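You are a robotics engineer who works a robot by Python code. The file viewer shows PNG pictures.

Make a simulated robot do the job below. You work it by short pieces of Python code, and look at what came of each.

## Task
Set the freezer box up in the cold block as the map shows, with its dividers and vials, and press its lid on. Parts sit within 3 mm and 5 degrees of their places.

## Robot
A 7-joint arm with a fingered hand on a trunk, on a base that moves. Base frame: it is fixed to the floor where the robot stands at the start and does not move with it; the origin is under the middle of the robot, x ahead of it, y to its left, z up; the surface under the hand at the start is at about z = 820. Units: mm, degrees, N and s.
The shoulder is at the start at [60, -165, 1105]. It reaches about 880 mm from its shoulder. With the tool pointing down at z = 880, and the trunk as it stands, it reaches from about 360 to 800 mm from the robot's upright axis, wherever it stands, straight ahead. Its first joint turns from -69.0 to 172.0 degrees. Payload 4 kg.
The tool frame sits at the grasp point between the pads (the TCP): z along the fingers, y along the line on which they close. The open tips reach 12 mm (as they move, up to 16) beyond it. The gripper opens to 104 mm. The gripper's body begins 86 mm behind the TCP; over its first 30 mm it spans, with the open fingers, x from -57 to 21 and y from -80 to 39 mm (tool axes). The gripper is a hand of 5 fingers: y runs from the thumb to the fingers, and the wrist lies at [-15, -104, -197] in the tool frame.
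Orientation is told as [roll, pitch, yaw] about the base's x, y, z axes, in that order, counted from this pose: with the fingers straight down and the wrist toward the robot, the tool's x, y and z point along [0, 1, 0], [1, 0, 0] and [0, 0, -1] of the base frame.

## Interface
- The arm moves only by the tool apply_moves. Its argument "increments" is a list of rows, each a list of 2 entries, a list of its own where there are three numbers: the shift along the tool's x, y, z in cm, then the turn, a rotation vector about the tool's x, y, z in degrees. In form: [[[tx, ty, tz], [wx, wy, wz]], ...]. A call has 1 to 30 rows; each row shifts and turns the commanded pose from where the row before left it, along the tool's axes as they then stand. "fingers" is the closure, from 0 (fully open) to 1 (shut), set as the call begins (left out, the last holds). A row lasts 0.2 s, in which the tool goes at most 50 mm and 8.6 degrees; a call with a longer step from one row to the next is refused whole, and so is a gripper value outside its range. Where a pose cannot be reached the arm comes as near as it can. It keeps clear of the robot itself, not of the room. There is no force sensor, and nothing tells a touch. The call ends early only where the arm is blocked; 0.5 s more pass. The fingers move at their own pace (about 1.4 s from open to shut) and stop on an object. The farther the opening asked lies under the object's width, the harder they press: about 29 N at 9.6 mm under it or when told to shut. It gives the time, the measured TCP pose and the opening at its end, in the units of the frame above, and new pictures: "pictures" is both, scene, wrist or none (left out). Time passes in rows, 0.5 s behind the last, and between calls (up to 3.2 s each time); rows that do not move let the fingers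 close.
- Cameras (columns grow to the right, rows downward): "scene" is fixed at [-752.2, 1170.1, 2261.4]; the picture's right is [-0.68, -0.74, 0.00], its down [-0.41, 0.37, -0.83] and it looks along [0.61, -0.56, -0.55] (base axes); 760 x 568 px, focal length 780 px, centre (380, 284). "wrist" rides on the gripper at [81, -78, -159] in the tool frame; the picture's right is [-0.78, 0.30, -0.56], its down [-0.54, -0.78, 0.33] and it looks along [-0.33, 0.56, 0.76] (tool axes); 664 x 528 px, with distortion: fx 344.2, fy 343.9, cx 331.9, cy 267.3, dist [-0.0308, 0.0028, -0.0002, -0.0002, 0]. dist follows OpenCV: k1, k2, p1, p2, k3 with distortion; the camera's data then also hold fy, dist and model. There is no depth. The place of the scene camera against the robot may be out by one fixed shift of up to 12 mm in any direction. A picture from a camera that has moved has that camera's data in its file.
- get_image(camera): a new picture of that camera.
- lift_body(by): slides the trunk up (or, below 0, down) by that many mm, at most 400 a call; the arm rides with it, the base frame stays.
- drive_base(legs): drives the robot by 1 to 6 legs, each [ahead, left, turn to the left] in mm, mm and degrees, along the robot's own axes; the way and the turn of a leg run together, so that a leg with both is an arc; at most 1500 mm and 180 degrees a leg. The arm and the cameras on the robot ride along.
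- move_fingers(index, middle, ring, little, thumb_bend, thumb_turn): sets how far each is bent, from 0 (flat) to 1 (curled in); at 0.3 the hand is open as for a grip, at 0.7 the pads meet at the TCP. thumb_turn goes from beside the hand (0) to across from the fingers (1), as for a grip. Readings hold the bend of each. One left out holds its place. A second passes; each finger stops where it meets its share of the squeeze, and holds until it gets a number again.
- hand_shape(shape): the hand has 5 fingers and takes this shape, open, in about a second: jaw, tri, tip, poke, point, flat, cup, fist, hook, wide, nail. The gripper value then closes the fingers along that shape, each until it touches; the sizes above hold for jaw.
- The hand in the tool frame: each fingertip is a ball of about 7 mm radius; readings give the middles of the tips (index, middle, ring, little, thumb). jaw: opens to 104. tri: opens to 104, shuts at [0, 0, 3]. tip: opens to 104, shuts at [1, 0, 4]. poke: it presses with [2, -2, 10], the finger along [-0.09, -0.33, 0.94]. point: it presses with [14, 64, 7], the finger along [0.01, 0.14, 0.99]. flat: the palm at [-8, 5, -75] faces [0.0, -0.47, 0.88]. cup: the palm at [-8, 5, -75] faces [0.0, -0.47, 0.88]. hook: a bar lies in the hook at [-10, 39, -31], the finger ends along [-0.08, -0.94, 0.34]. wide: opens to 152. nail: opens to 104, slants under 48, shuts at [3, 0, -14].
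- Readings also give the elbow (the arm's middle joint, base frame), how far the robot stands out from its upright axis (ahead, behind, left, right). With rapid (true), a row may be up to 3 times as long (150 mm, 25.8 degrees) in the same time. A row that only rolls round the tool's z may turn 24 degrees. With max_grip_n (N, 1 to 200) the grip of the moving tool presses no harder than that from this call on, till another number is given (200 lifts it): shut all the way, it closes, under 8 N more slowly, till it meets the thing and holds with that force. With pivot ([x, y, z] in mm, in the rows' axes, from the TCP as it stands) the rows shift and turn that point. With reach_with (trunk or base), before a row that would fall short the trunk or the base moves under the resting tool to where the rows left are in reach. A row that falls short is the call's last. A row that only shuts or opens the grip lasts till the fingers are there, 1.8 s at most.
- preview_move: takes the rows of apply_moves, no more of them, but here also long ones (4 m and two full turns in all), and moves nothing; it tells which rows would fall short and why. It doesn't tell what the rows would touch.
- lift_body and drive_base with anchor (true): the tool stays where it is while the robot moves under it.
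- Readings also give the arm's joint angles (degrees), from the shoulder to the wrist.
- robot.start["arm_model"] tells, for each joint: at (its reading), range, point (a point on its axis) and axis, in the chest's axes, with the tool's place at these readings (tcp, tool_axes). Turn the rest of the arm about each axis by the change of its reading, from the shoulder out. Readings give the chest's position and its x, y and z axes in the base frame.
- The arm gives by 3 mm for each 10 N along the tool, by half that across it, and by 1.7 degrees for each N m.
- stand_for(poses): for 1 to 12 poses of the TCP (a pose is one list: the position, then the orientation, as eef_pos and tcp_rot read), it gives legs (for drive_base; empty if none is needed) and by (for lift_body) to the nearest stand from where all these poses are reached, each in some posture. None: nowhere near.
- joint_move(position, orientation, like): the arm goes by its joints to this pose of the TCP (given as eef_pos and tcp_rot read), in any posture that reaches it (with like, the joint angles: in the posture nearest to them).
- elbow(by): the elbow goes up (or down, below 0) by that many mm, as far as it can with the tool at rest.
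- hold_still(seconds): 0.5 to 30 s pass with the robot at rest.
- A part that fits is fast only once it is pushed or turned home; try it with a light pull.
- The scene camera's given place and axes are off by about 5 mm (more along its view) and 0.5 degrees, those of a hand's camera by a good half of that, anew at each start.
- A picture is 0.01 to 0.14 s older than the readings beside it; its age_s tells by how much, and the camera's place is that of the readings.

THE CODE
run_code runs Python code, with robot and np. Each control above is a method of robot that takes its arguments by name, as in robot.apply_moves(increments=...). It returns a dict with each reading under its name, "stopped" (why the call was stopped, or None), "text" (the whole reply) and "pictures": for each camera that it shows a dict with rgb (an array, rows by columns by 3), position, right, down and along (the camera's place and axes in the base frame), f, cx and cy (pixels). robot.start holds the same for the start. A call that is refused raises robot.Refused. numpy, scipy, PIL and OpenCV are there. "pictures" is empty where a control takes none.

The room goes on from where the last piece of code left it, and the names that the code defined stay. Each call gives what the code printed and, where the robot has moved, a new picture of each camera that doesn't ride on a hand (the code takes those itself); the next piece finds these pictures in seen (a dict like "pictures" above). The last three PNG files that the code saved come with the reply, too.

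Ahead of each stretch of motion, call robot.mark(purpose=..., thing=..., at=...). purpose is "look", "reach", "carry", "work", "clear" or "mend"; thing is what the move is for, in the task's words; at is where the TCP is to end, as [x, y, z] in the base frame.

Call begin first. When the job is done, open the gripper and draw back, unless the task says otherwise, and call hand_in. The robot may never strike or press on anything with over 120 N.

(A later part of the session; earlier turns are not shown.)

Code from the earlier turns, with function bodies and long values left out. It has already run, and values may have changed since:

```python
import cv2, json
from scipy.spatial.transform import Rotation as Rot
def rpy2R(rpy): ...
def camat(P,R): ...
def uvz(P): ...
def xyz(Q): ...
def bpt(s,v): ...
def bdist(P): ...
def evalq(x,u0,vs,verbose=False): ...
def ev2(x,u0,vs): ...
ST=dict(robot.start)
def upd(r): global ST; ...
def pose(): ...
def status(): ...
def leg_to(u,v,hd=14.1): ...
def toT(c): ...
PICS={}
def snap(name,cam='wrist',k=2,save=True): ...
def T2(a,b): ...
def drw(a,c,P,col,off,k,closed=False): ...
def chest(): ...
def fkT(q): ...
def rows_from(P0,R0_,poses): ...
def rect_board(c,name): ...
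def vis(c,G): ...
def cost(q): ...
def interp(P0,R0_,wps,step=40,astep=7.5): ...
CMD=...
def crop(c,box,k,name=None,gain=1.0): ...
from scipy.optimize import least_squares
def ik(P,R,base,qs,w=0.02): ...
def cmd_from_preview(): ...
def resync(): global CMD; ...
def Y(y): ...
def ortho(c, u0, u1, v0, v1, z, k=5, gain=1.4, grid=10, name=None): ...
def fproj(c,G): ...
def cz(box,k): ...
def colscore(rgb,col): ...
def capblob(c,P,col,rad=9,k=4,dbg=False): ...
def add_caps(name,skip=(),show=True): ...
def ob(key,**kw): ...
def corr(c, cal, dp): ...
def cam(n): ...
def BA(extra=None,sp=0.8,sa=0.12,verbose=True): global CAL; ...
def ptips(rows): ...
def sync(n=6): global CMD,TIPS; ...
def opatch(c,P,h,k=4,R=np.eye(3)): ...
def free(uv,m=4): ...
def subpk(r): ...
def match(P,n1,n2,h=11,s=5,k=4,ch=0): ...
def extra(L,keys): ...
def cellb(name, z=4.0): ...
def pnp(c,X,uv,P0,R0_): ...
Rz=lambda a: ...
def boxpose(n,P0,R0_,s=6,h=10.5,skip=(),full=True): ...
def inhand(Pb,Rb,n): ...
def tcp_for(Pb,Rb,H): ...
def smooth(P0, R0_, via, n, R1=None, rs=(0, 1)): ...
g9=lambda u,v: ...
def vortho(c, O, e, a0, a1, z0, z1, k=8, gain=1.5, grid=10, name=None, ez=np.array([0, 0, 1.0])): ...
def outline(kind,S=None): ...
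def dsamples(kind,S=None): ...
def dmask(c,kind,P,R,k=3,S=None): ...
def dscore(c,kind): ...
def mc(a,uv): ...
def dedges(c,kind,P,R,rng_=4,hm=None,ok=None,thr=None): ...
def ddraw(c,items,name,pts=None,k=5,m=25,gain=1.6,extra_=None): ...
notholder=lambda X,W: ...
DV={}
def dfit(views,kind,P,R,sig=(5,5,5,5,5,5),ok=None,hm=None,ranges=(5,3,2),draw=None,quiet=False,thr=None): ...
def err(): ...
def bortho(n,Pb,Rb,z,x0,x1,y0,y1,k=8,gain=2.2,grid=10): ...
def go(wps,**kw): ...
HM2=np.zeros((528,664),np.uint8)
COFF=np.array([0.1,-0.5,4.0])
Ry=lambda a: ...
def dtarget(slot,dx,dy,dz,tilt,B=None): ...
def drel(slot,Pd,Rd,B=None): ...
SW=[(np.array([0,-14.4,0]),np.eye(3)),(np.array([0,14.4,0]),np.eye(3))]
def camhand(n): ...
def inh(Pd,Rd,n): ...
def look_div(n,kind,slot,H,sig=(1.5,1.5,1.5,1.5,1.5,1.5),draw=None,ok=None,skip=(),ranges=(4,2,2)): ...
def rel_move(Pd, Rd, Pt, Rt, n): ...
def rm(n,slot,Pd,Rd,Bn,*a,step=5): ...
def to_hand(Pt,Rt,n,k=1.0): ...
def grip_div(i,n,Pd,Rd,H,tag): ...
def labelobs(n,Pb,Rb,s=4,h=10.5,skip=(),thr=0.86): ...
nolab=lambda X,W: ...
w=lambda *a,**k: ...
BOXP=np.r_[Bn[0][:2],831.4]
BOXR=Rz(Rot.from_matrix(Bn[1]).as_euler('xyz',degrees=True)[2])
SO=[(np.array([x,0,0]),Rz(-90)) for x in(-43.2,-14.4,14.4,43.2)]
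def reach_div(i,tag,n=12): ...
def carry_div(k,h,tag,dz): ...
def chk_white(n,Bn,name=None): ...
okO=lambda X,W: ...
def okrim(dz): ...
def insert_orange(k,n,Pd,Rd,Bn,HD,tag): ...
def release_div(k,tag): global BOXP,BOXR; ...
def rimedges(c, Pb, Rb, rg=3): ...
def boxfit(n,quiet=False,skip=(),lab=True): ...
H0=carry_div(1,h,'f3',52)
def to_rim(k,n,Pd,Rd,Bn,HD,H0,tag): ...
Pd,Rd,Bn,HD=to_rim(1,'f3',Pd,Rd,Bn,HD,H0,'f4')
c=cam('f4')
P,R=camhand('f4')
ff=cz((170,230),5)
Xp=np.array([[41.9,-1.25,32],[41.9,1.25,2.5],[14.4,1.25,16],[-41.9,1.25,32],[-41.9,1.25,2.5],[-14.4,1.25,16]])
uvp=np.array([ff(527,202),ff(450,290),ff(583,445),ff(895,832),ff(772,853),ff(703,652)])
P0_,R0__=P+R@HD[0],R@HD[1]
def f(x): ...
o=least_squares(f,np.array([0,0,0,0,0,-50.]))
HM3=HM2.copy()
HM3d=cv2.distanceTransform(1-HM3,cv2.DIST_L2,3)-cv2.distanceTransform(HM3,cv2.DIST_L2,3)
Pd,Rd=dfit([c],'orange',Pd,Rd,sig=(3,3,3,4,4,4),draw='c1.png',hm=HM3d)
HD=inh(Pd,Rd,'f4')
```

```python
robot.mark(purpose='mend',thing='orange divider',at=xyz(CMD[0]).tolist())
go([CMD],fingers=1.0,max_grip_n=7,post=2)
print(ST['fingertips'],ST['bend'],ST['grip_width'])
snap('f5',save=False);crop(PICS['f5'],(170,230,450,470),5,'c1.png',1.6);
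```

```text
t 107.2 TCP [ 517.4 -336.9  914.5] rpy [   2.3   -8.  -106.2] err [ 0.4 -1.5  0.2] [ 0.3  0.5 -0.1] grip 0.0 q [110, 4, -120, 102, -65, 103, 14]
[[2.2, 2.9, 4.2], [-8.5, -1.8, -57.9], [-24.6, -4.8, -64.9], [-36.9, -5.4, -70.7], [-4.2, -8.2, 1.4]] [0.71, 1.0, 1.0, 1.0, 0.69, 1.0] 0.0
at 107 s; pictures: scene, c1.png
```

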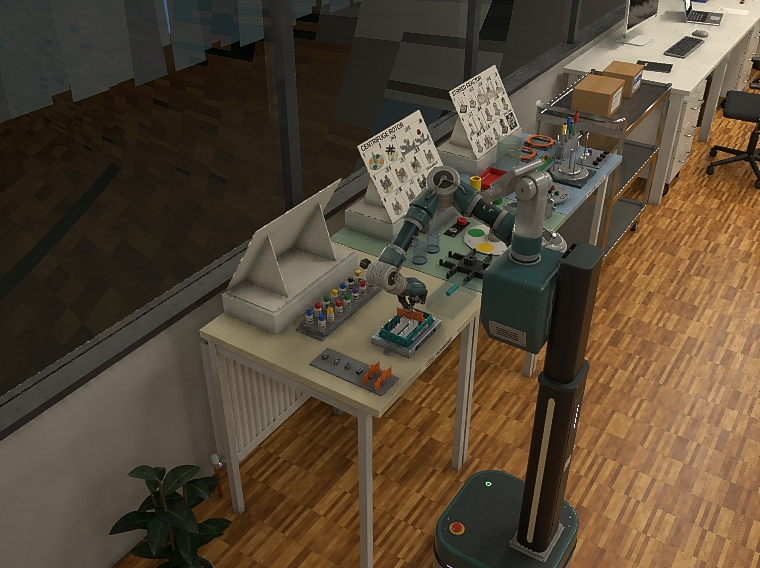

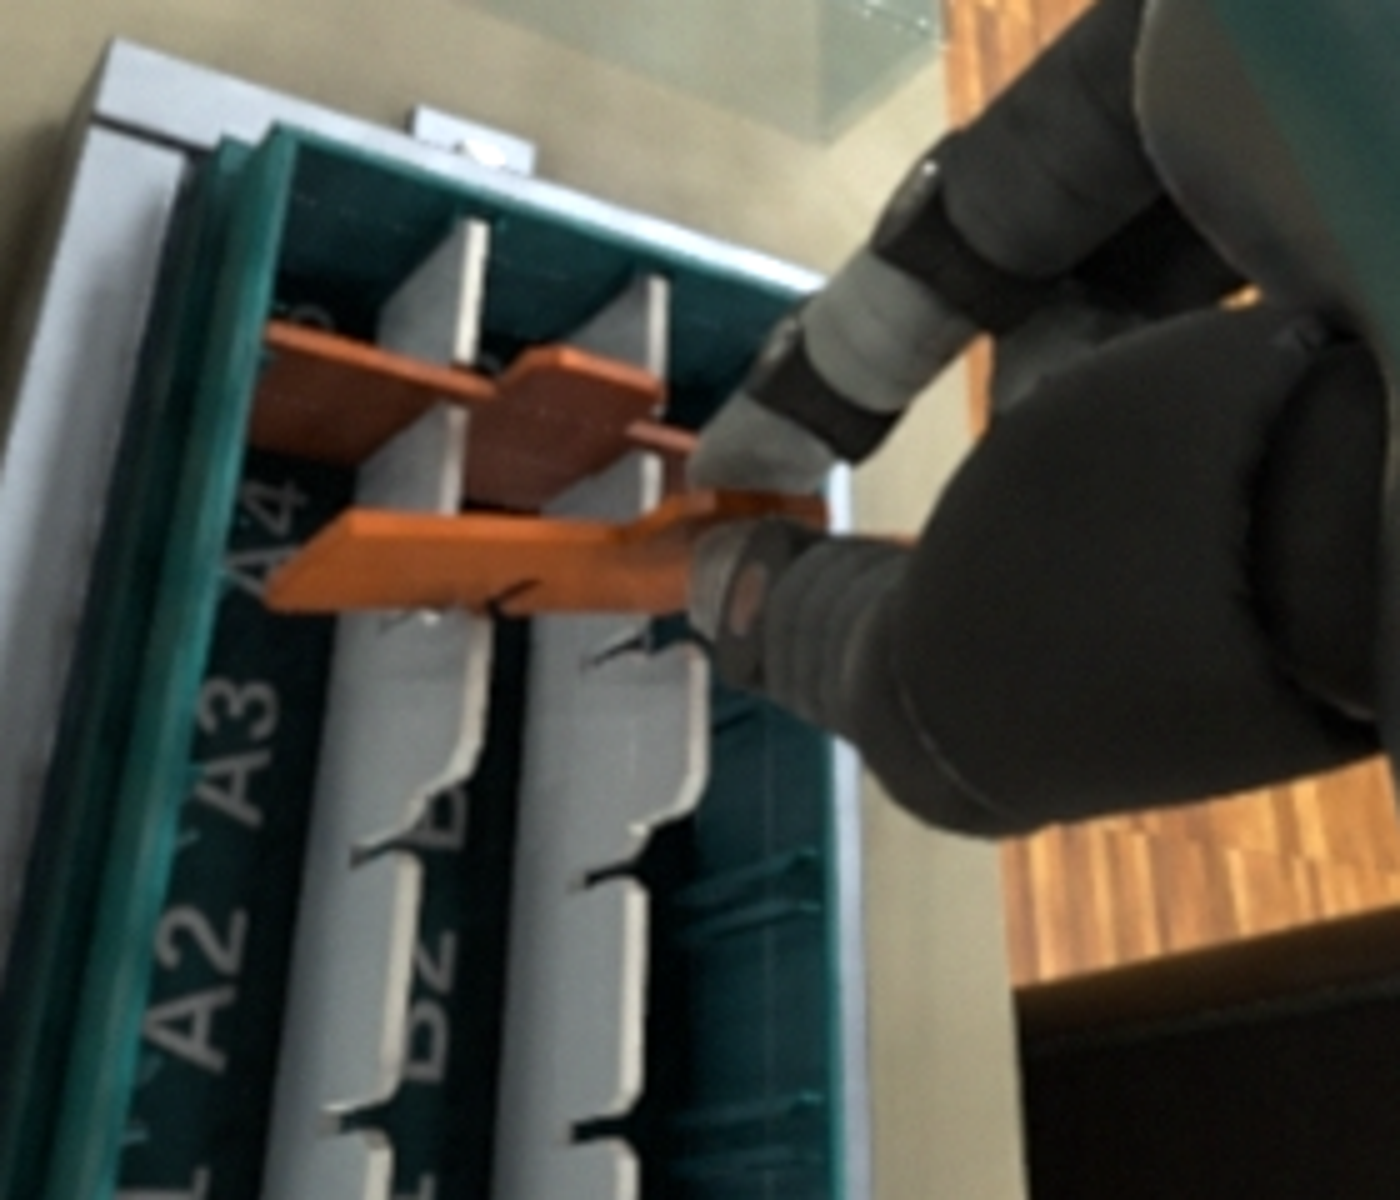

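```python
c=cam('f5');Bn=boxfit('f5')
Xp=np.array([[41.9,-1.25,32],[41.9,1.25,2.5],[14.4,1.25,16],[10,-1.25,32],[-7.5,-1.25,46]])
uvp=np.array([ff(350,507),ff(266,600),ff(537,582),ff(628,524),ff(822,497)])
P0_,R0__=dtarget(SO[1],0,0,37,0,Bn)
def f(x):
    Rr=Rot.from_rotvec(np.radians(x[3:])).as_matrix()@R0__;return np.r_[(fproj(c,Xp@Rr.T+P0_+x[:3])-uvp).ravel(),x[2]/2]
o=least_squares(f,np.array([0,0,0,0,0,12.]));print(o.x,o.fun)
Pd,Rd=P0_+o.x[:3],Rot.from_rotvec(np.radians(o.x[3:])).as_matrix()@R0__
Pd,Rd=dfit([c],'orange',Pd,Rd,sig=(3,3,1.5,4,4,4),draw='c1.png');print(drel(SO[1],Pd,Rd,Bn))
HD=inh(Pd,Rd,'f5');print(HD[0]);print('tips in divider frame',(np.array(ST['fingertips'])[[0,4]]-HD[0])@HD[1])
print('bottom edge in box frame',(np.array([[41.9,0,0],[14.4,0,0],[14.4,0,8],[-14.4,0,0],[-41.9,0,0]])@Rd.T+Pd-Bn[0])@Bn[1]-COFF)
```

```text
box [ 522.7 -323.   831.1] [0.04, 0.02, 90.04] A1 [('x-out', 35, 0.0), ('y+out', 31, -0.1), ('y-in', 49, -0.0)] cost 2.8
[-4.4 -0.3 -1.3 -3.1  3.4  7.9] [-0.4 -0.1  0.2  0.2 -0.3 -0.2 -0.  -0.   0.7  0.  -0.6]
orange [ 519.6 -337.8  871.6] rot [-3.2  3.4  8.8] n [54] mad 0.16 sd [0.6 0.4 1.2 0.3 0.8 0.4]
(array([-3.6, -0.5, 36.5]), array([-3.1,  3.3,  8.8]))
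[-0.4 -5.  42.1]
tips in divider frame [[-2.3 -4.8 38.4]
 [-3.5  8.2 40. ]]
bottom edge in box frame [[ -8.5 -37.7  34.1]
 [-12.7 -10.6  35.7]
 [-12.2 -11.   43.7]
 [-17.1  17.9  37.4]
 [-21.3  45.   39. ]]
at 107 s; pictures: c1.png
```

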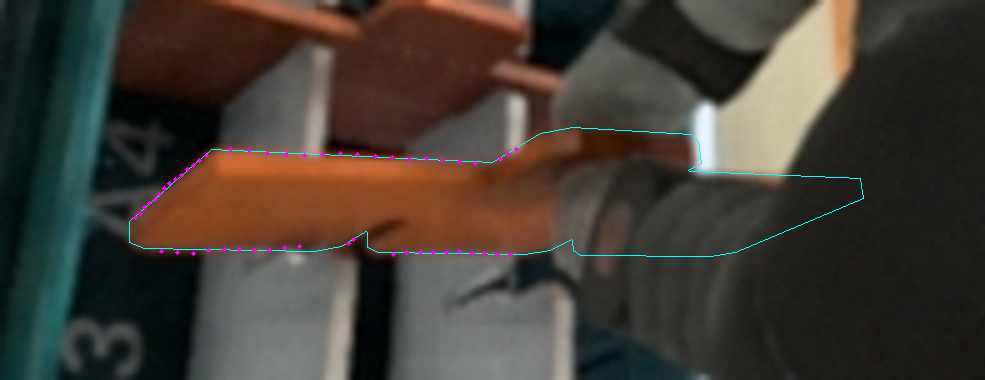

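```python
a=rm('f5',SO[1],Pd,Rd,Bn,0,-0.5,50,0,step=5)
go([(CMD[0]+[0,-0.7,5],CMD[1],5),a],astep=4)
snap('f6',save=False);print(np.array(ST['fingertips'])[[0,4]].tolist(),ST['bend'])
Pd,Rd,Bn,HD=look_div('f6','orange',SO[1],HD,sig=(2,2,.6,3,3,5),draw='c1.png',ranges=(8,5,3,2,2))
```

```text
t 108.7 TCP [ 518.8 -339.5  927.4] rpy [   4.3   -3.8 -115.3] err [ 0.3 -1.9 -0.2] [ 0.2  0.2 -0.1] grip 1.6 q [111, 7, -119, 102, -62, 101, 20]
[[2.5, 4.1, 3.4], [-1.8, -7.9, 1.7]] [0.71, 1.0, 1.0, 1.0, 0.69, 1.0]
box [ 522.  -322.4  831.1] [-0.04, 0.03, 89.91] A2 [('x-out', 37, -0.0), ('y+out', 29, -0.1), ('y-in', 49, 0.0)] cost 2.4
orange [ 524.8 -337.9  884.1] rot [ 0.7 -2.  -9.2] n [53] mad 0.16 sd [0.4 0.2 0.6 0.2 0.7 0.4]
rel [ 2.3 -1.2 49. ] [ 0.7 -2.  -9.1] in hand [ 1.4 -5.  42.2] moved [ 0.8 -1.8 -9.3]
at 109 s; pictures: scene, c1.png
```

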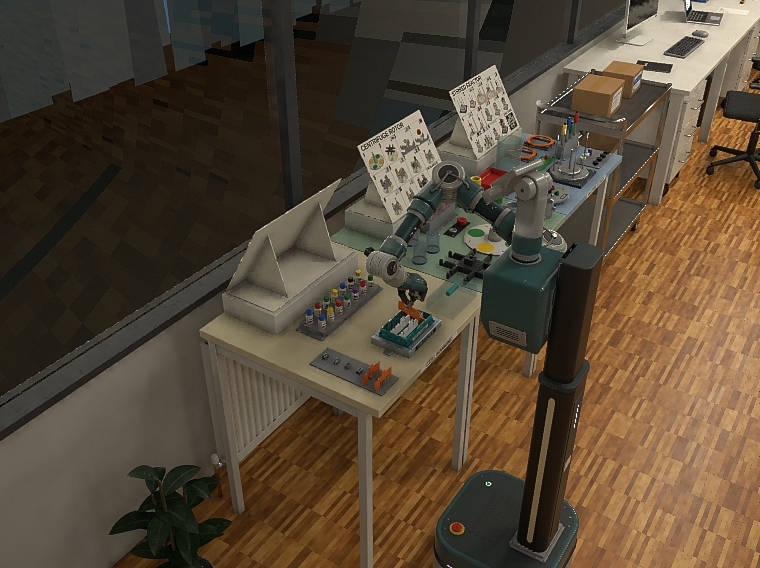

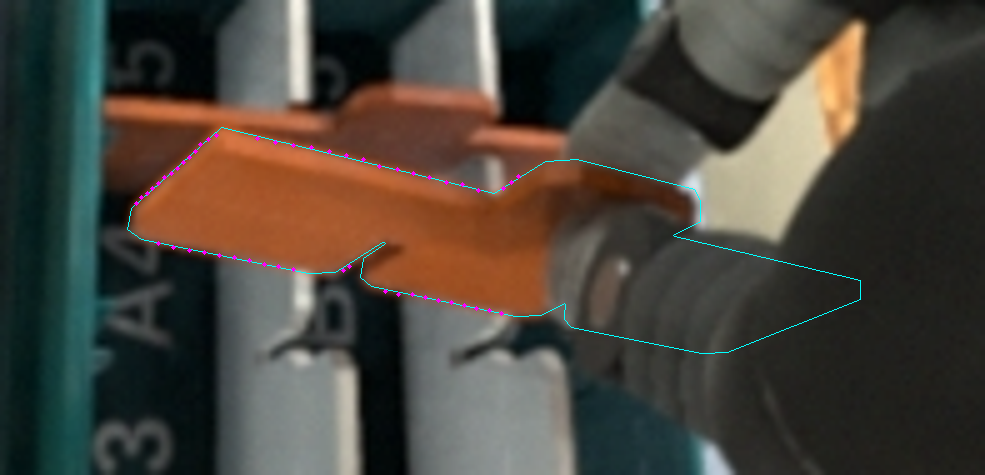

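```python
snap('f7',save=False)
Pd,Rd,Bn,HD=look_div('f7','orange',SO[1],HD,sig=(2,2,.6,3,3,5),draw='c1.png',ranges=(8,5,3,2,2))
```

```text
box [ 522.  -322.4  831.1] [-0.03, 0.03, 89.9] A2 [('x-out', 37, -0.0), ('y+out', 29, -0.1), ('y-in', 49, 0.0)] cost 2.5
orange [ 524.8 -337.9  884.2] rot [ 0.6 -2.  -9.3] n [53] mad 0.11 sd [0.4 0.2 0.6 0.2 0.7 0.4]
rel [ 2.3 -1.2 49. ] [ 0.6 -1.9 -9.2] in hand [ 1.4 -5.  42.1] moved [-0.1  0.  -0.1]
at 109 s; pictures: c1.png
```

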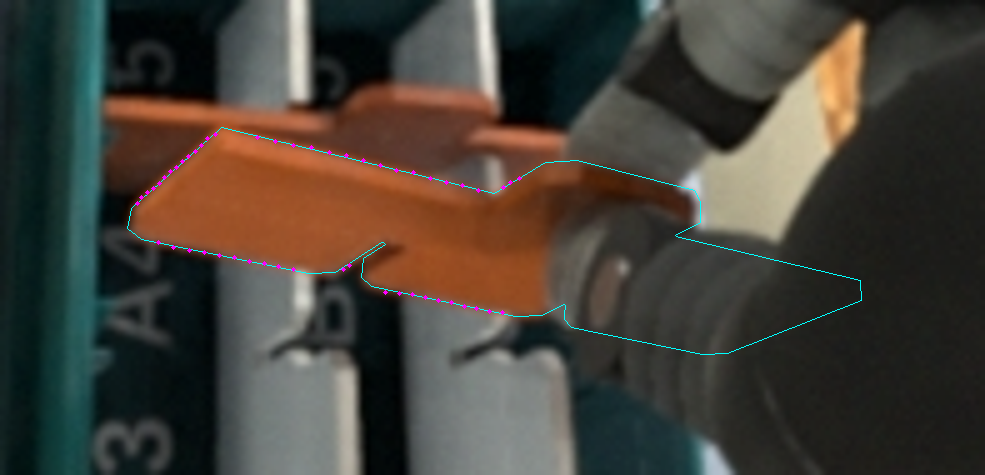

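```python
robot.mark(purpose='carry',thing='orange divider',at=xyz([521,-337,878]).tolist())
go([rm('f7',SO[1],Pd,Rd,Bn,0,-0.4,48.5,0,step=5)],astep=4)
snap('f8',save=False);print(np.array(ST['fingertips'])[[0,4]].tolist(),ST['bend'])
Pd,Rd,Bn,HD=look_div('f8','orange',SO[1],HD,sig=(2,2,.6,3,3,5),draw='c1.png',ranges=(8,5,3,2,2))
```

```text
t 109.7 TCP [ 518.2 -337.7  927.4] rpy [   2.5   -5.1 -106.1] err [ 0.6 -0.5  0.2] [ 0.   0.4 -0.2] grip 1.6 q [111, 6, -119, 104, -66, 102, 14]
[[1.8, 5.0, 4.0], [0.6, -8.0, 3.3]] [0.7, 1.0, 1.0, 1.0, 0.69, 1.0]
box [ 522.9 -321.7  831.6] [-0.07, 0.03, 89.95] A1A2A3A4 [('x-out', 36, 0.0), ('y+out', 35, -0.0), ('y-in', 49, -0.0)] cost 2.8
orange [ 523.4 -336.9  884.6] rot [  0.3   0.1 -13.5] n [48] mad 0.17 sd [0.3 0.2 0.6 0.3 0.6 0.4]
rel [ 0.1 -0.9 49. ] [  0.3   0.2 -13.4] in hand [ 3.  -4.3 42.2] moved [  0.4  -0.1 -13.3]
at 110 s; pictures: scene, c1.png
```

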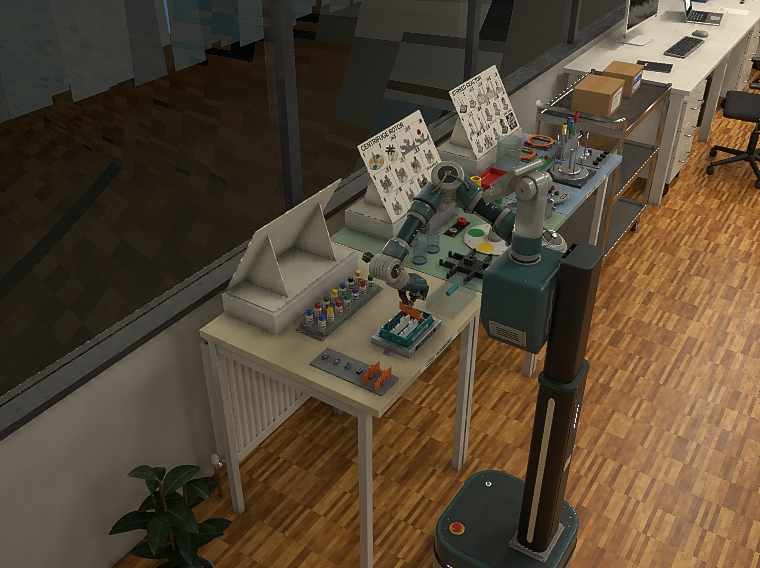

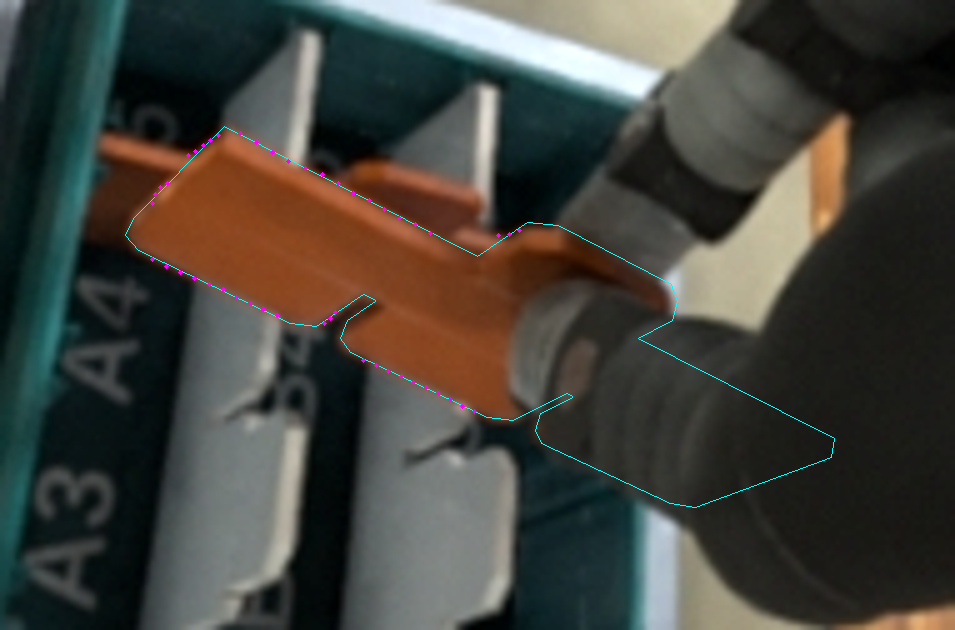

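```python
upd(robot.hold_still(seconds=1.5))
snap('f9',save=False);print(np.array(ST['fingertips'])[[0,4]].tolist(),ST['bend'],ST['grip_width'])
Pd,Rd,Bn,HD=look_div('f9','orange',SO[1],HD,sig=(2,2,.6,3,3,5),draw='c1.png',ranges=(8,5,3,2,2))
```

```text
[[1.8, 5.0, 4.0], [0.6, -8.0, 3.3]] [0.7, 1.0, 1.0, 1.0, 0.69, 1.0] 1.6
box [ 522.9 -321.4  831.7] [-0.05, 0.03, 89.93] A1A2A3 [('x-out', 36, -0.0), ('y+out', 35, -0.0), ('y-in', 49, -0.0)] cost 2.4
orange [ 523.3 -337.2  884.8] rot [  0.7   0.3 -16. ] n [52] mad 0.17 sd [0.3 0.2 0.5 0.3 0.5 0.4]
rel [-0.  -1.5 49.2] [  0.7   0.4 -16. ] in hand [ 2.7 -4.1 42.2] moved [ 0.3  0.2 -2.5]
at 111 s; pictures: scene, c1.png
```

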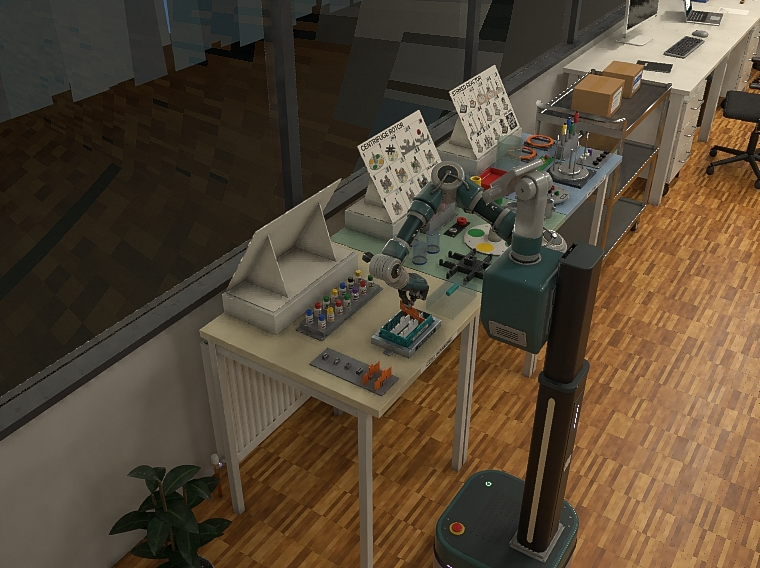

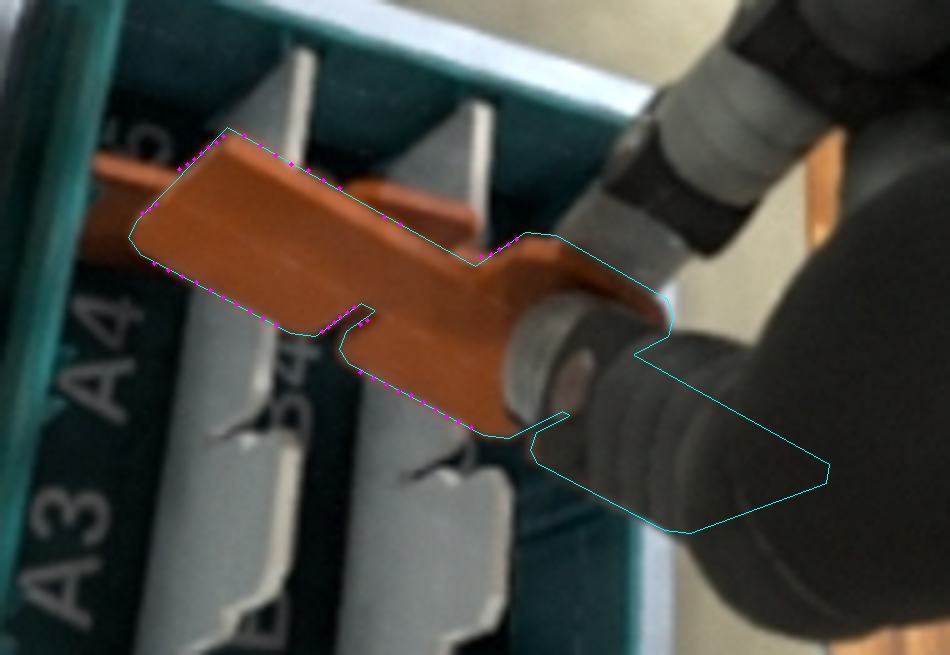

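```python
go([rm('f9',SO[1],Pd,Rd,Bn,0,-0.4,48,0,step=5)],astep=6)
snap('f10',save=False);print(np.array(ST['fingertips'])[[0,4]].tolist(),ST['bend'])
Pd,Rd,Bn,HD=look_div('f10','orange',SO[1],HD,sig=(2,2,.6,3,3,5),draw='c1.png',ranges=(8,5,3,2,2))
```

```text
t 112.2 TCP [ 517.8 -336.6  925.2] rpy [  3.   -5.9 -90.1] err [ 0.5  0.3 -0.8] [-0.2  0.2 -0.2] grip 1.6 q [113, 5, -119, 110, -74, 101, 6]
[[1.8, 5.0, 4.0], [0.6, -8.0, 3.3]] [0.7, 1.0, 1.0, 1.0, 0.69, 1.0]
box [ 522.3 -321.9  831.2] [-0.07, -0.03, 89.89] A1A2B1B2 [('x+in', 27, 0.0), ('x-out', 26, -0.1), ('y+out', 40, 0.1), ('y-in', 49, -0.0)] cost 3.7
orange [ 522.7 -334.9  882.3] rot [ 4.6 -2.8  1.4] n [45] mad 0.16 sd [0.3 0.3 0.6 0.4 0.8 0.5]
rel [ 0.   1.3 47.1] [ 4.5 -2.7  1.5] in hand [ 3.1 -4.3 42.1] moved [ 4.6 -2.6  1.4]
at 112 s; pictures: scene, c1.png
```

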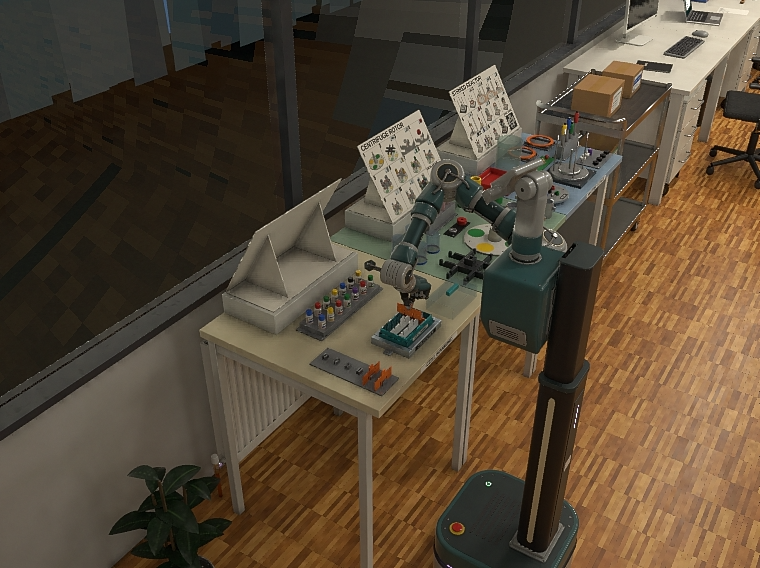

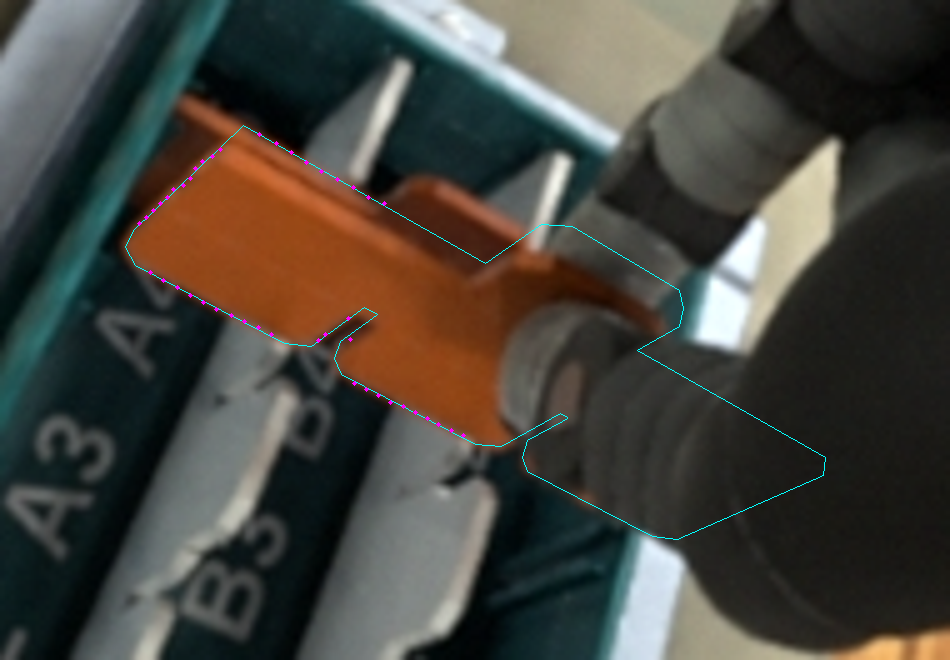

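```python
Hf=(np.array([2.7,-4.1,42.2]),HD[1]@Rot.from_rotvec(np.radians([4.6,-2.6,1.4])).as_matrix().T)
Pd,Rd,Bn,HD=look_div('f10','orange',SO[1],Hf,sig=(1.5,1.5,.5,2,2,3),draw='c1.png',ranges=(2,2,1.5))
```

```text
box [ 522.3 -321.9  831.2] [-0.07, -0.03, 89.89] A1A2B1B2 [('x+in', 27, 0.0), ('x-out', 26, -0.1), ('y+out', 40, 0.1), ('y-in', 49, -0.0)] cost 3.7
orange [ 522.6 -335.   882.2] rot [-0.1 -1.5  0.9] n [43] mad 0.13 sd [0.3 0.3 0.5 0.4 0.6 0.4]
rel [-0.1  1.2 47. ] [-0.1 -1.5  1. ] in hand [ 3.  -4.2 42.3] moved [-0.1 -1.4  0.7]
at 112 s; pictures: c1.png
```

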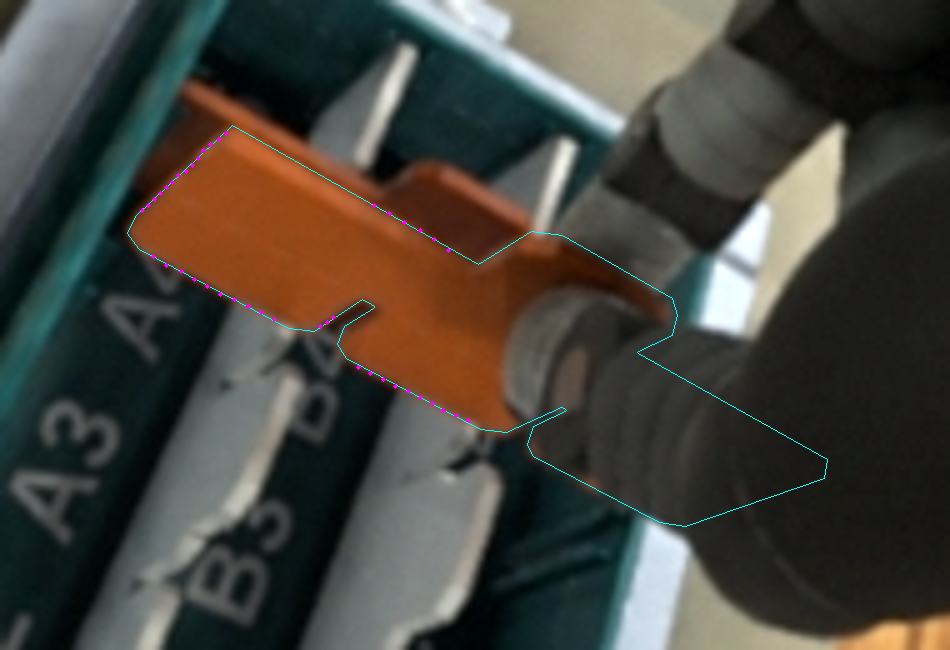

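```python
go([rm('f10',SO[1],Pd,Rd,Bn,0,0.4,36,-0.6,step=4)])
snap('f11',save=False)
Pd,Rd,Bn,HD=look_div('f11','orange',SO[1],HD,sig=(1.5,1.5,.5,2,2,3),draw='c1.png',ranges=(3,2,1.5))
```

```text
t 113.1 TCP [ 518.9 -337.5  914.6] rpy [  2.1  -5.5 -91. ] err [ 0.9  0.1 -0.5] [ 0.2  0.2 -0.2] grip 1.5 q [111, 5, -120, 109, -74, 100, 6]
box [ 523.1 -322.6  832.2] [-0.03, -0.02, 90.0] A1A2B1B2 [('x+in', 27, 0.0), ('x-out', 26, -0.0), ('y+out', 37, 0.2), ('y-in', 49, -0.1)] cost 5.3
orange [ 524.2 -337.2  872.3] rot [ 0.3 -0.6  1.9] n [54] mad 0.14 sd [0.3 0.2 0.5 0.3 0.5 0.4]
rel [ 0.7 -0.2 36.1] [ 0.2 -0.6  1.9] in hand [ 2.9 -4.3 42.3] moved [0.1 0.  2.1]
at 113 s; pictures: scene, c1.png
```

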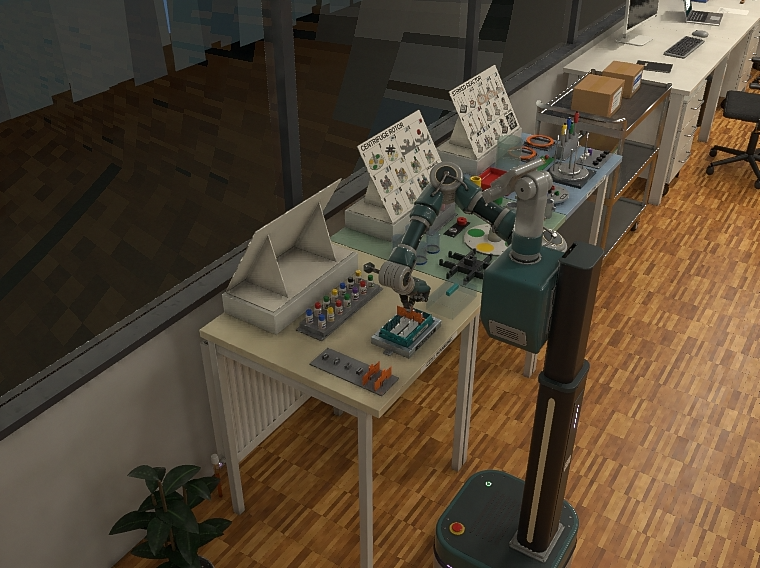

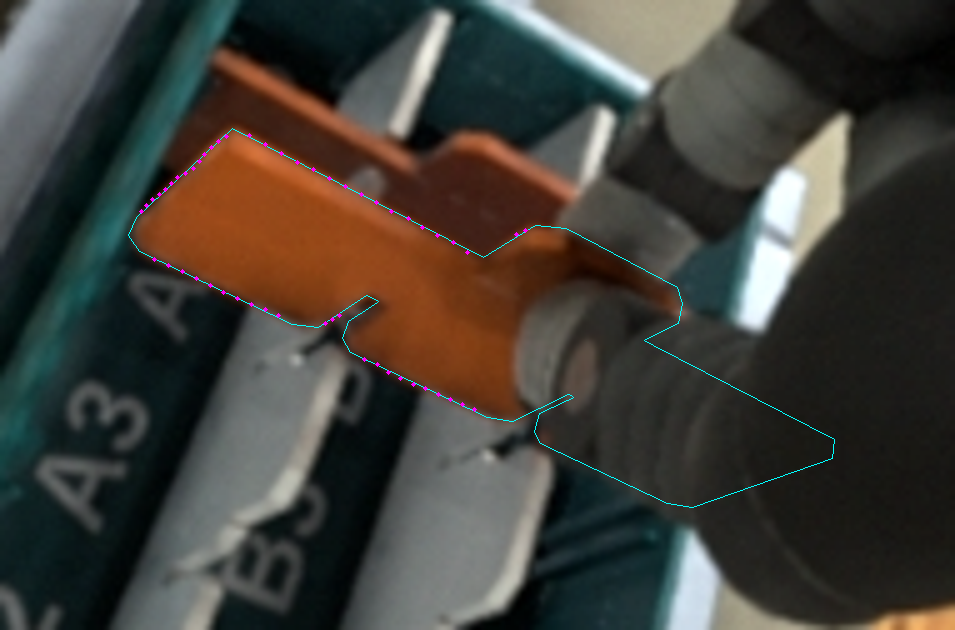

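```python
def insert_orange(k,n,Pd,Rd,Bn,HD,tag):
    rel,_=drel(SO[k],Pd,Rd,Bn);a=np.r_[rel[:2]*0.5]
    go([rm(n,SO[k],Pd,Rd,Bn,a[0],a[1],34.5,0),rm(n,SO[k],Pd,Rd,Bn,a[0],a[1],23,0,step=4)])
    snap(tag+'a',save=False);H1=HD;Pd,Rd,Bn,HD=look_div(tag+'a','orange',SO[k],HD,sig=(1,1,1.5,2,2,2),draw='c1.png',ok=okrim(23),ranges=(4,3,2))
    rel,ang=drel(SO[k],Pd,Rd,Bn)
    assert abs(rel[2]-23)<3 and np.abs(rel[:2]).max()<2 and np.abs(ang).max()<2.5,'look first'
    d=rel[2]+0.8
    go([(CMD[0]+[0,0,-d+6],CMD[1],6),(CMD[0]+[0,0,-d],CMD[1],3)])
    snap(tag+'b',save=False);return look_div(tag+'b','orange',SO[k],HD,sig=(1,1,1.5,2,2,2),draw='c2.png',ok=okrim(0),ranges=(4,3,2))
HL=HD
Pd,Rd,Bn,HD=insert_orange(1,'f11',Pd,Rd,Bn,HD,'f12');print(np.array(ST['fingertips'])[[0,4]].tolist())
```

```text
t 114.4 TCP [ 519.  -336.   900.9] rpy [  1.7  -5.7 -92.8] err [ 0.9  1.2 -1.2] [ 0.2  0.1 -0.1] grip 1.5 q [110, 4, -121, 107, -74, 100, 7]
box [ 523.7 -321.4  830.7] [0.01, -0.06, 90.03] A1A2A3B1B2 [('x+in', 27, 0.0), ('x-out', 26, -0.2), ('y+out', 31, 0.1), ('y-in', 49, -0.0)] cost 6.5
orange [ 524.4 -335.2  857. ] rot [-0.3 -0.8  0.4] n [26] mad 0.12 sd [0.6 0.8 1.1 1.2 1.  0.8]
rel [ 0.2  0.5 22.3] [-0.4 -0.8  0.3] in hand [ 3.5 -4.1 42.4] moved [-0.4 -0.8  0.2]
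t 115.7 TCP [ 517.9 -337.   879.4] rpy [  1.7  -5.7 -92.8] err [-0.2  0.1  0.5] [ 0.2  0.1 -0.1] grip 1.5 q [107, 3, -123, 107, -76, 98, 8]
box [ 522.2 -323.   830.9] [-0.03, 0.07, 89.93] A1A2 [('x+in', 21, -0.0), ('x-out', 23, -0.1), ('y+out', 28, 0.0), ('y-in', 49, -0.0)] cost 4.7
orange [ 523.  -337.5  835.5] rot [-0.4 -0.8 -0.1] n [17] mad 0.26 sd [0.8 0.8 1.3 1.5 1.2 1. ]
rel [ 0.3 -0.2  0.6] [-0.4 -0.7 -0. ] in hand [ 3.7 -4.1 42.5] moved [-0.   0.1 -0.4]
[[1.8, 5.0, 4.0], [0.5, -7.3, 2.4]]
at 116 s; pictures: scene, c1.png, c2.png
```

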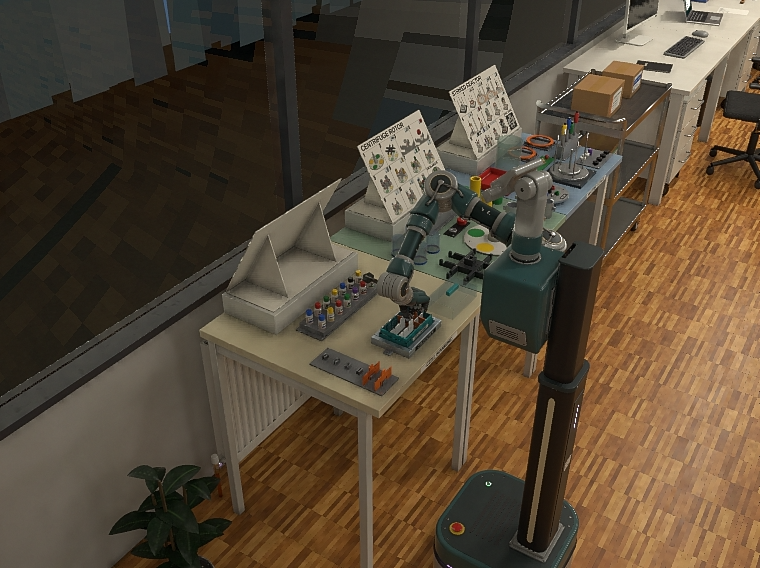

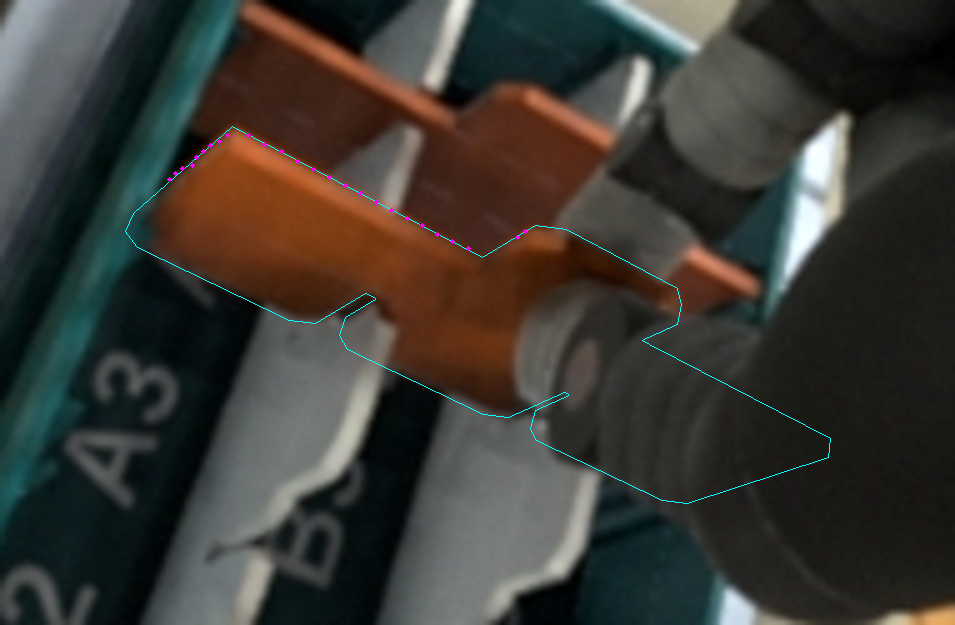

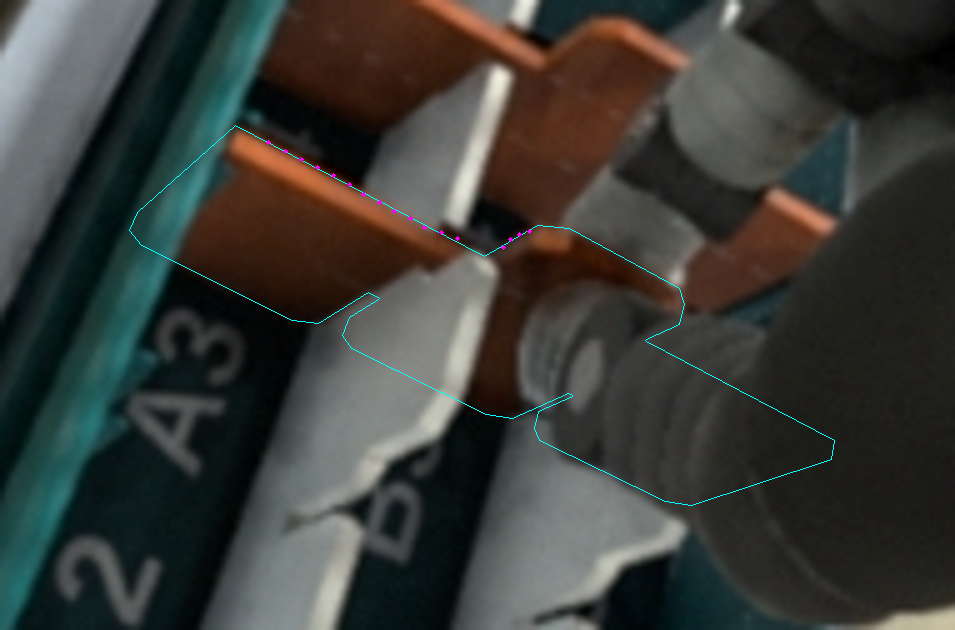

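```python
def release_div(k,tag):
    global BOXP,BOXR
    robot.mark(purpose='clear',thing='orange divider',at=xyz(CMD[0]+[0,0,30]).tolist())
    go([CMD],fingers=0.88)
    assert ST['grip_width']>5
    go([(CMD[0]+[0,0,30],CMD[1],15)])
    snap(tag,save=False);Bn=boxfit(tag)
    BOXP=np.r_[(Bn[0][:2]+BOXP[:2])/2,831.4]
    Pd,Rd=dfit([cam(tag)],'orange',*dtarget(SO[k],0,0,0,0,Bn),sig=(.5,.5,3,1,2,1),ok=okrim(0),ranges=(3,2));rel=drel(SO[k],Pd,Rd,Bn);print('rel',*rel)
    ddraw(cam(tag),[('orange',)+dtarget(SO[j],0,0,0,0,Bn) for j in range(k+1)]+[('white',)+dtarget(s_,0,0,0,0,Bn) for s_ in SW],'c3.png',k=5)
    assert abs(rel[0][2])<2.5
release_div(1,'f13')
R_=rpy2R([0,-5.5,-3]);HO=(np.array([0.9,-4.3,42.6]),R_.T@Rz(90))
def grip_div(i,n,Pd,Rd,H,tag):
    kind=DV[i][0]
    Pt,Rt=tcp_for(Pd,Rz(90),H)
    go([to_hand(Pt,Rt,n,0.6)+(8,)])
    snap(tag+'a',save=False);P_,R_=dfit([cam(tag+'a')],kind,Pd,Rz(90),sig=(3,3,.7,.3,.3,1),ok=notholder);h=inh(P_,R_,tag+'a');print('in hand',h[0],'wanted',H[0])
    assert np.linalg.norm(h[0]-H[0])<3.5 and np.linalg.norm(P_-Pd)<3.5
    go([CMD],fingers=1.0,max_grip_n=7);print(np.array(ST['fingertips'])[[0,4]].tolist())
    return h
Pd,Rd=reach_div(4,'g1',13)
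```

```text
t 117.0 TCP [ 517.7 -337.1  879.6] rpy [  1.7  -5.7 -92.8] err [-0.4  0.1  0.7] [ 0.2  0.1 -0.1] grip 12.1 q [107, 3, -123, 107, -76, 98, 8]
t 117.9 TCP [ 518.6 -337.7  910.1] rpy [  1.6  -5.7 -92.7] err [ 0.4 -0.5  1.2] [ 0.2  0.2 -0. ] grip 12.8 q [110, 5, -120, 108, -74, 100, 7]
box [ 523.1 -323.4  830.6] [-0.04, -0.01, 89.84] A1B1B2 [('x+in', 27, 0.0), ('x-out', 26, -0.1), ('y+out', 34, -0.0), ('y-in', 49, -0.0)] cost 3.7
orange [ 523.6 -337.8  834.4] rot [-0.1 -0.3 -0.7] n [23] mad 0.1 sd [0.5 0.5 1.4 0.8 0.9 0.5]
rel [ 0.  -0.  -0.2] [-0.2 -0.2 -0.5]
t 121.7 TCP [498.5 -91.3 887.6] rpy [-0.1 -5.2 -2.9] err [ 2.3  0.6 -0. ] [-0.1  0.3  0.1] grip 16.1 q [82, -11, -99, 105, -136, 106, -63]
orange [495.7 -91.4 824.6] rot [-0.1  0.1 89.9] n [46] mad 0.12 sd [0.3 0.2 0.5 0.3 0.2 0.3]
at 122 s; pictures: scene, c3.png, c2.png
```

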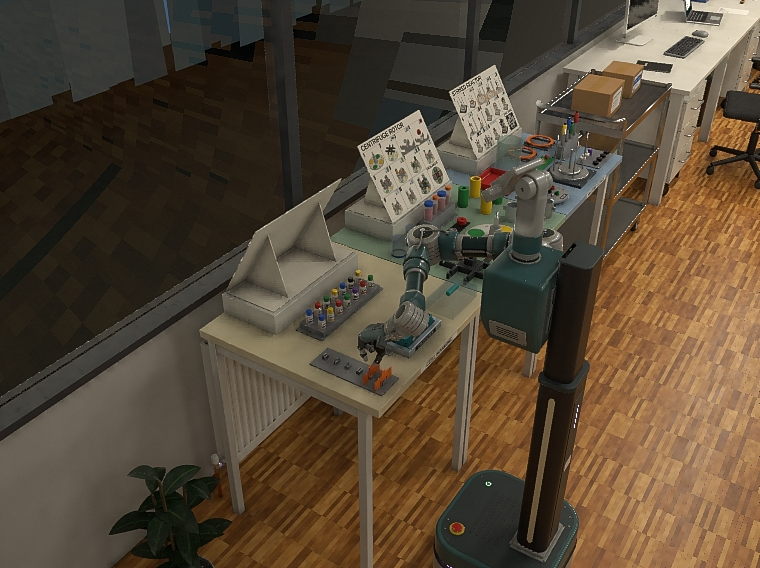

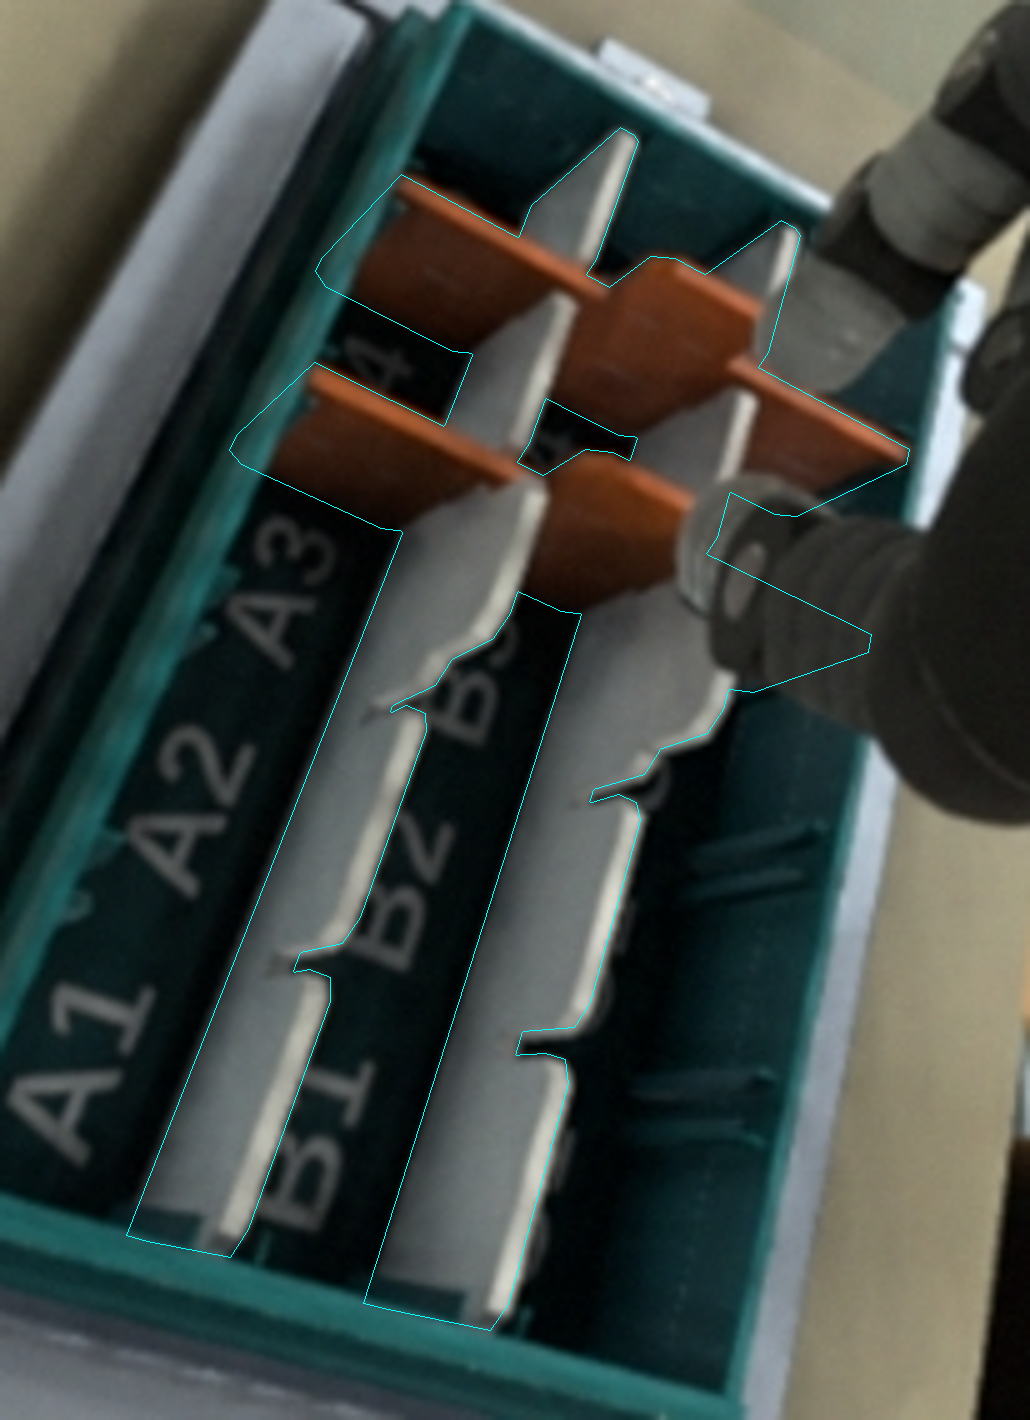

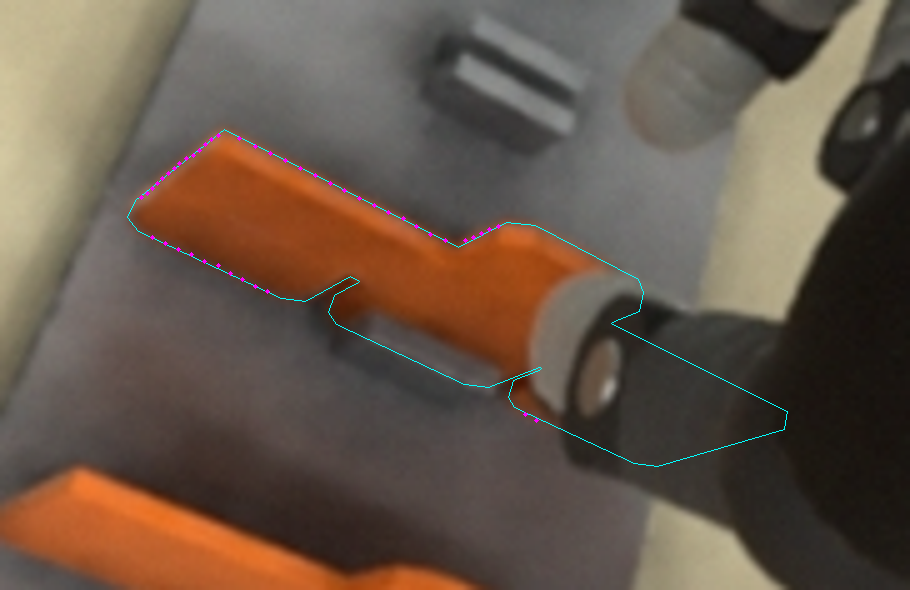

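```python
h=grip_div(4,'g1',Pd,Rd,HO,'g2')
H0=carry_div(2,h,'g3',52);print(np.array(ST['fingertips'])[[0,4]].tolist())
Pd,Rd,Bn,HD=look_div('g3','orange',SO[2],H0,sig=(1.5,1.5,.4,2,2,4),draw='c1.png',ranges=(5,3,2,1.5))
```

```text
t 122.6 TCP [496.7 -92.4 867. ] rpy [ 0.1 -5.5 -2.9] err [ 1.5  0.  -0.8] [-0.   0.2  0.1] grip 16.1 q [78, -11, -100, 105, -141, 107, -64]
orange [496.5 -90.8 824.3] rot [-0.1  0.  90.3] n [41] mad 0.1 sd [0.4 0.2 0.6 0.3 0.2 0.5]
in hand [ 1.5 -4.  43.6] wanted [ 0.9 -4.3 42.6]
t 123.7 TCP [496.6 -92.2 867. ] rpy [ 0.2 -5.5 -2.9] err [ 1.5  0.2 -0.8] [0.1 0.2 0.1] grip 0.0 q [78, -11, -100, 105, -141, 107, -64]
[[2.6, 5.7, 4.5], [0.2, -9.6, 3.2]]
t 128.7 TCP [ 518.7 -307.4  929.9] rpy [ -0.5  -5.4 -92.8] err [-2.   0.9 -1.3] [0.1 0.5 0.2] grip 0.0 q [111, 2, -117, 103, -70, 104, 4]
[[2.6, 5.7, 4.5], [0.6, -6.4, 2.3]]
box [ 522.  -323.3  830.4] [-0.02, -0.05, 89.95] A2B2 [('x+in', 27, 0.1), ('x-out', 34, -0.5), ('y+out', 26, 0.0), ('y-in', 49, -0.0)] cost 4.6
orange [ 521.4 -308.   884.4] rot [2.3 0.3 3.3] n [50] mad 0.14 sd [0.3 0.2 0.4 0.3 0.6 0.4]
rel [-1.1  0.9 50. ] [2.2 0.3 3.4] in hand [ 1.9 -5.  43.4] moved [ 2.  -0.1  3.1]
at 129 s; pictures: scene, g3.png, c1.png
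```

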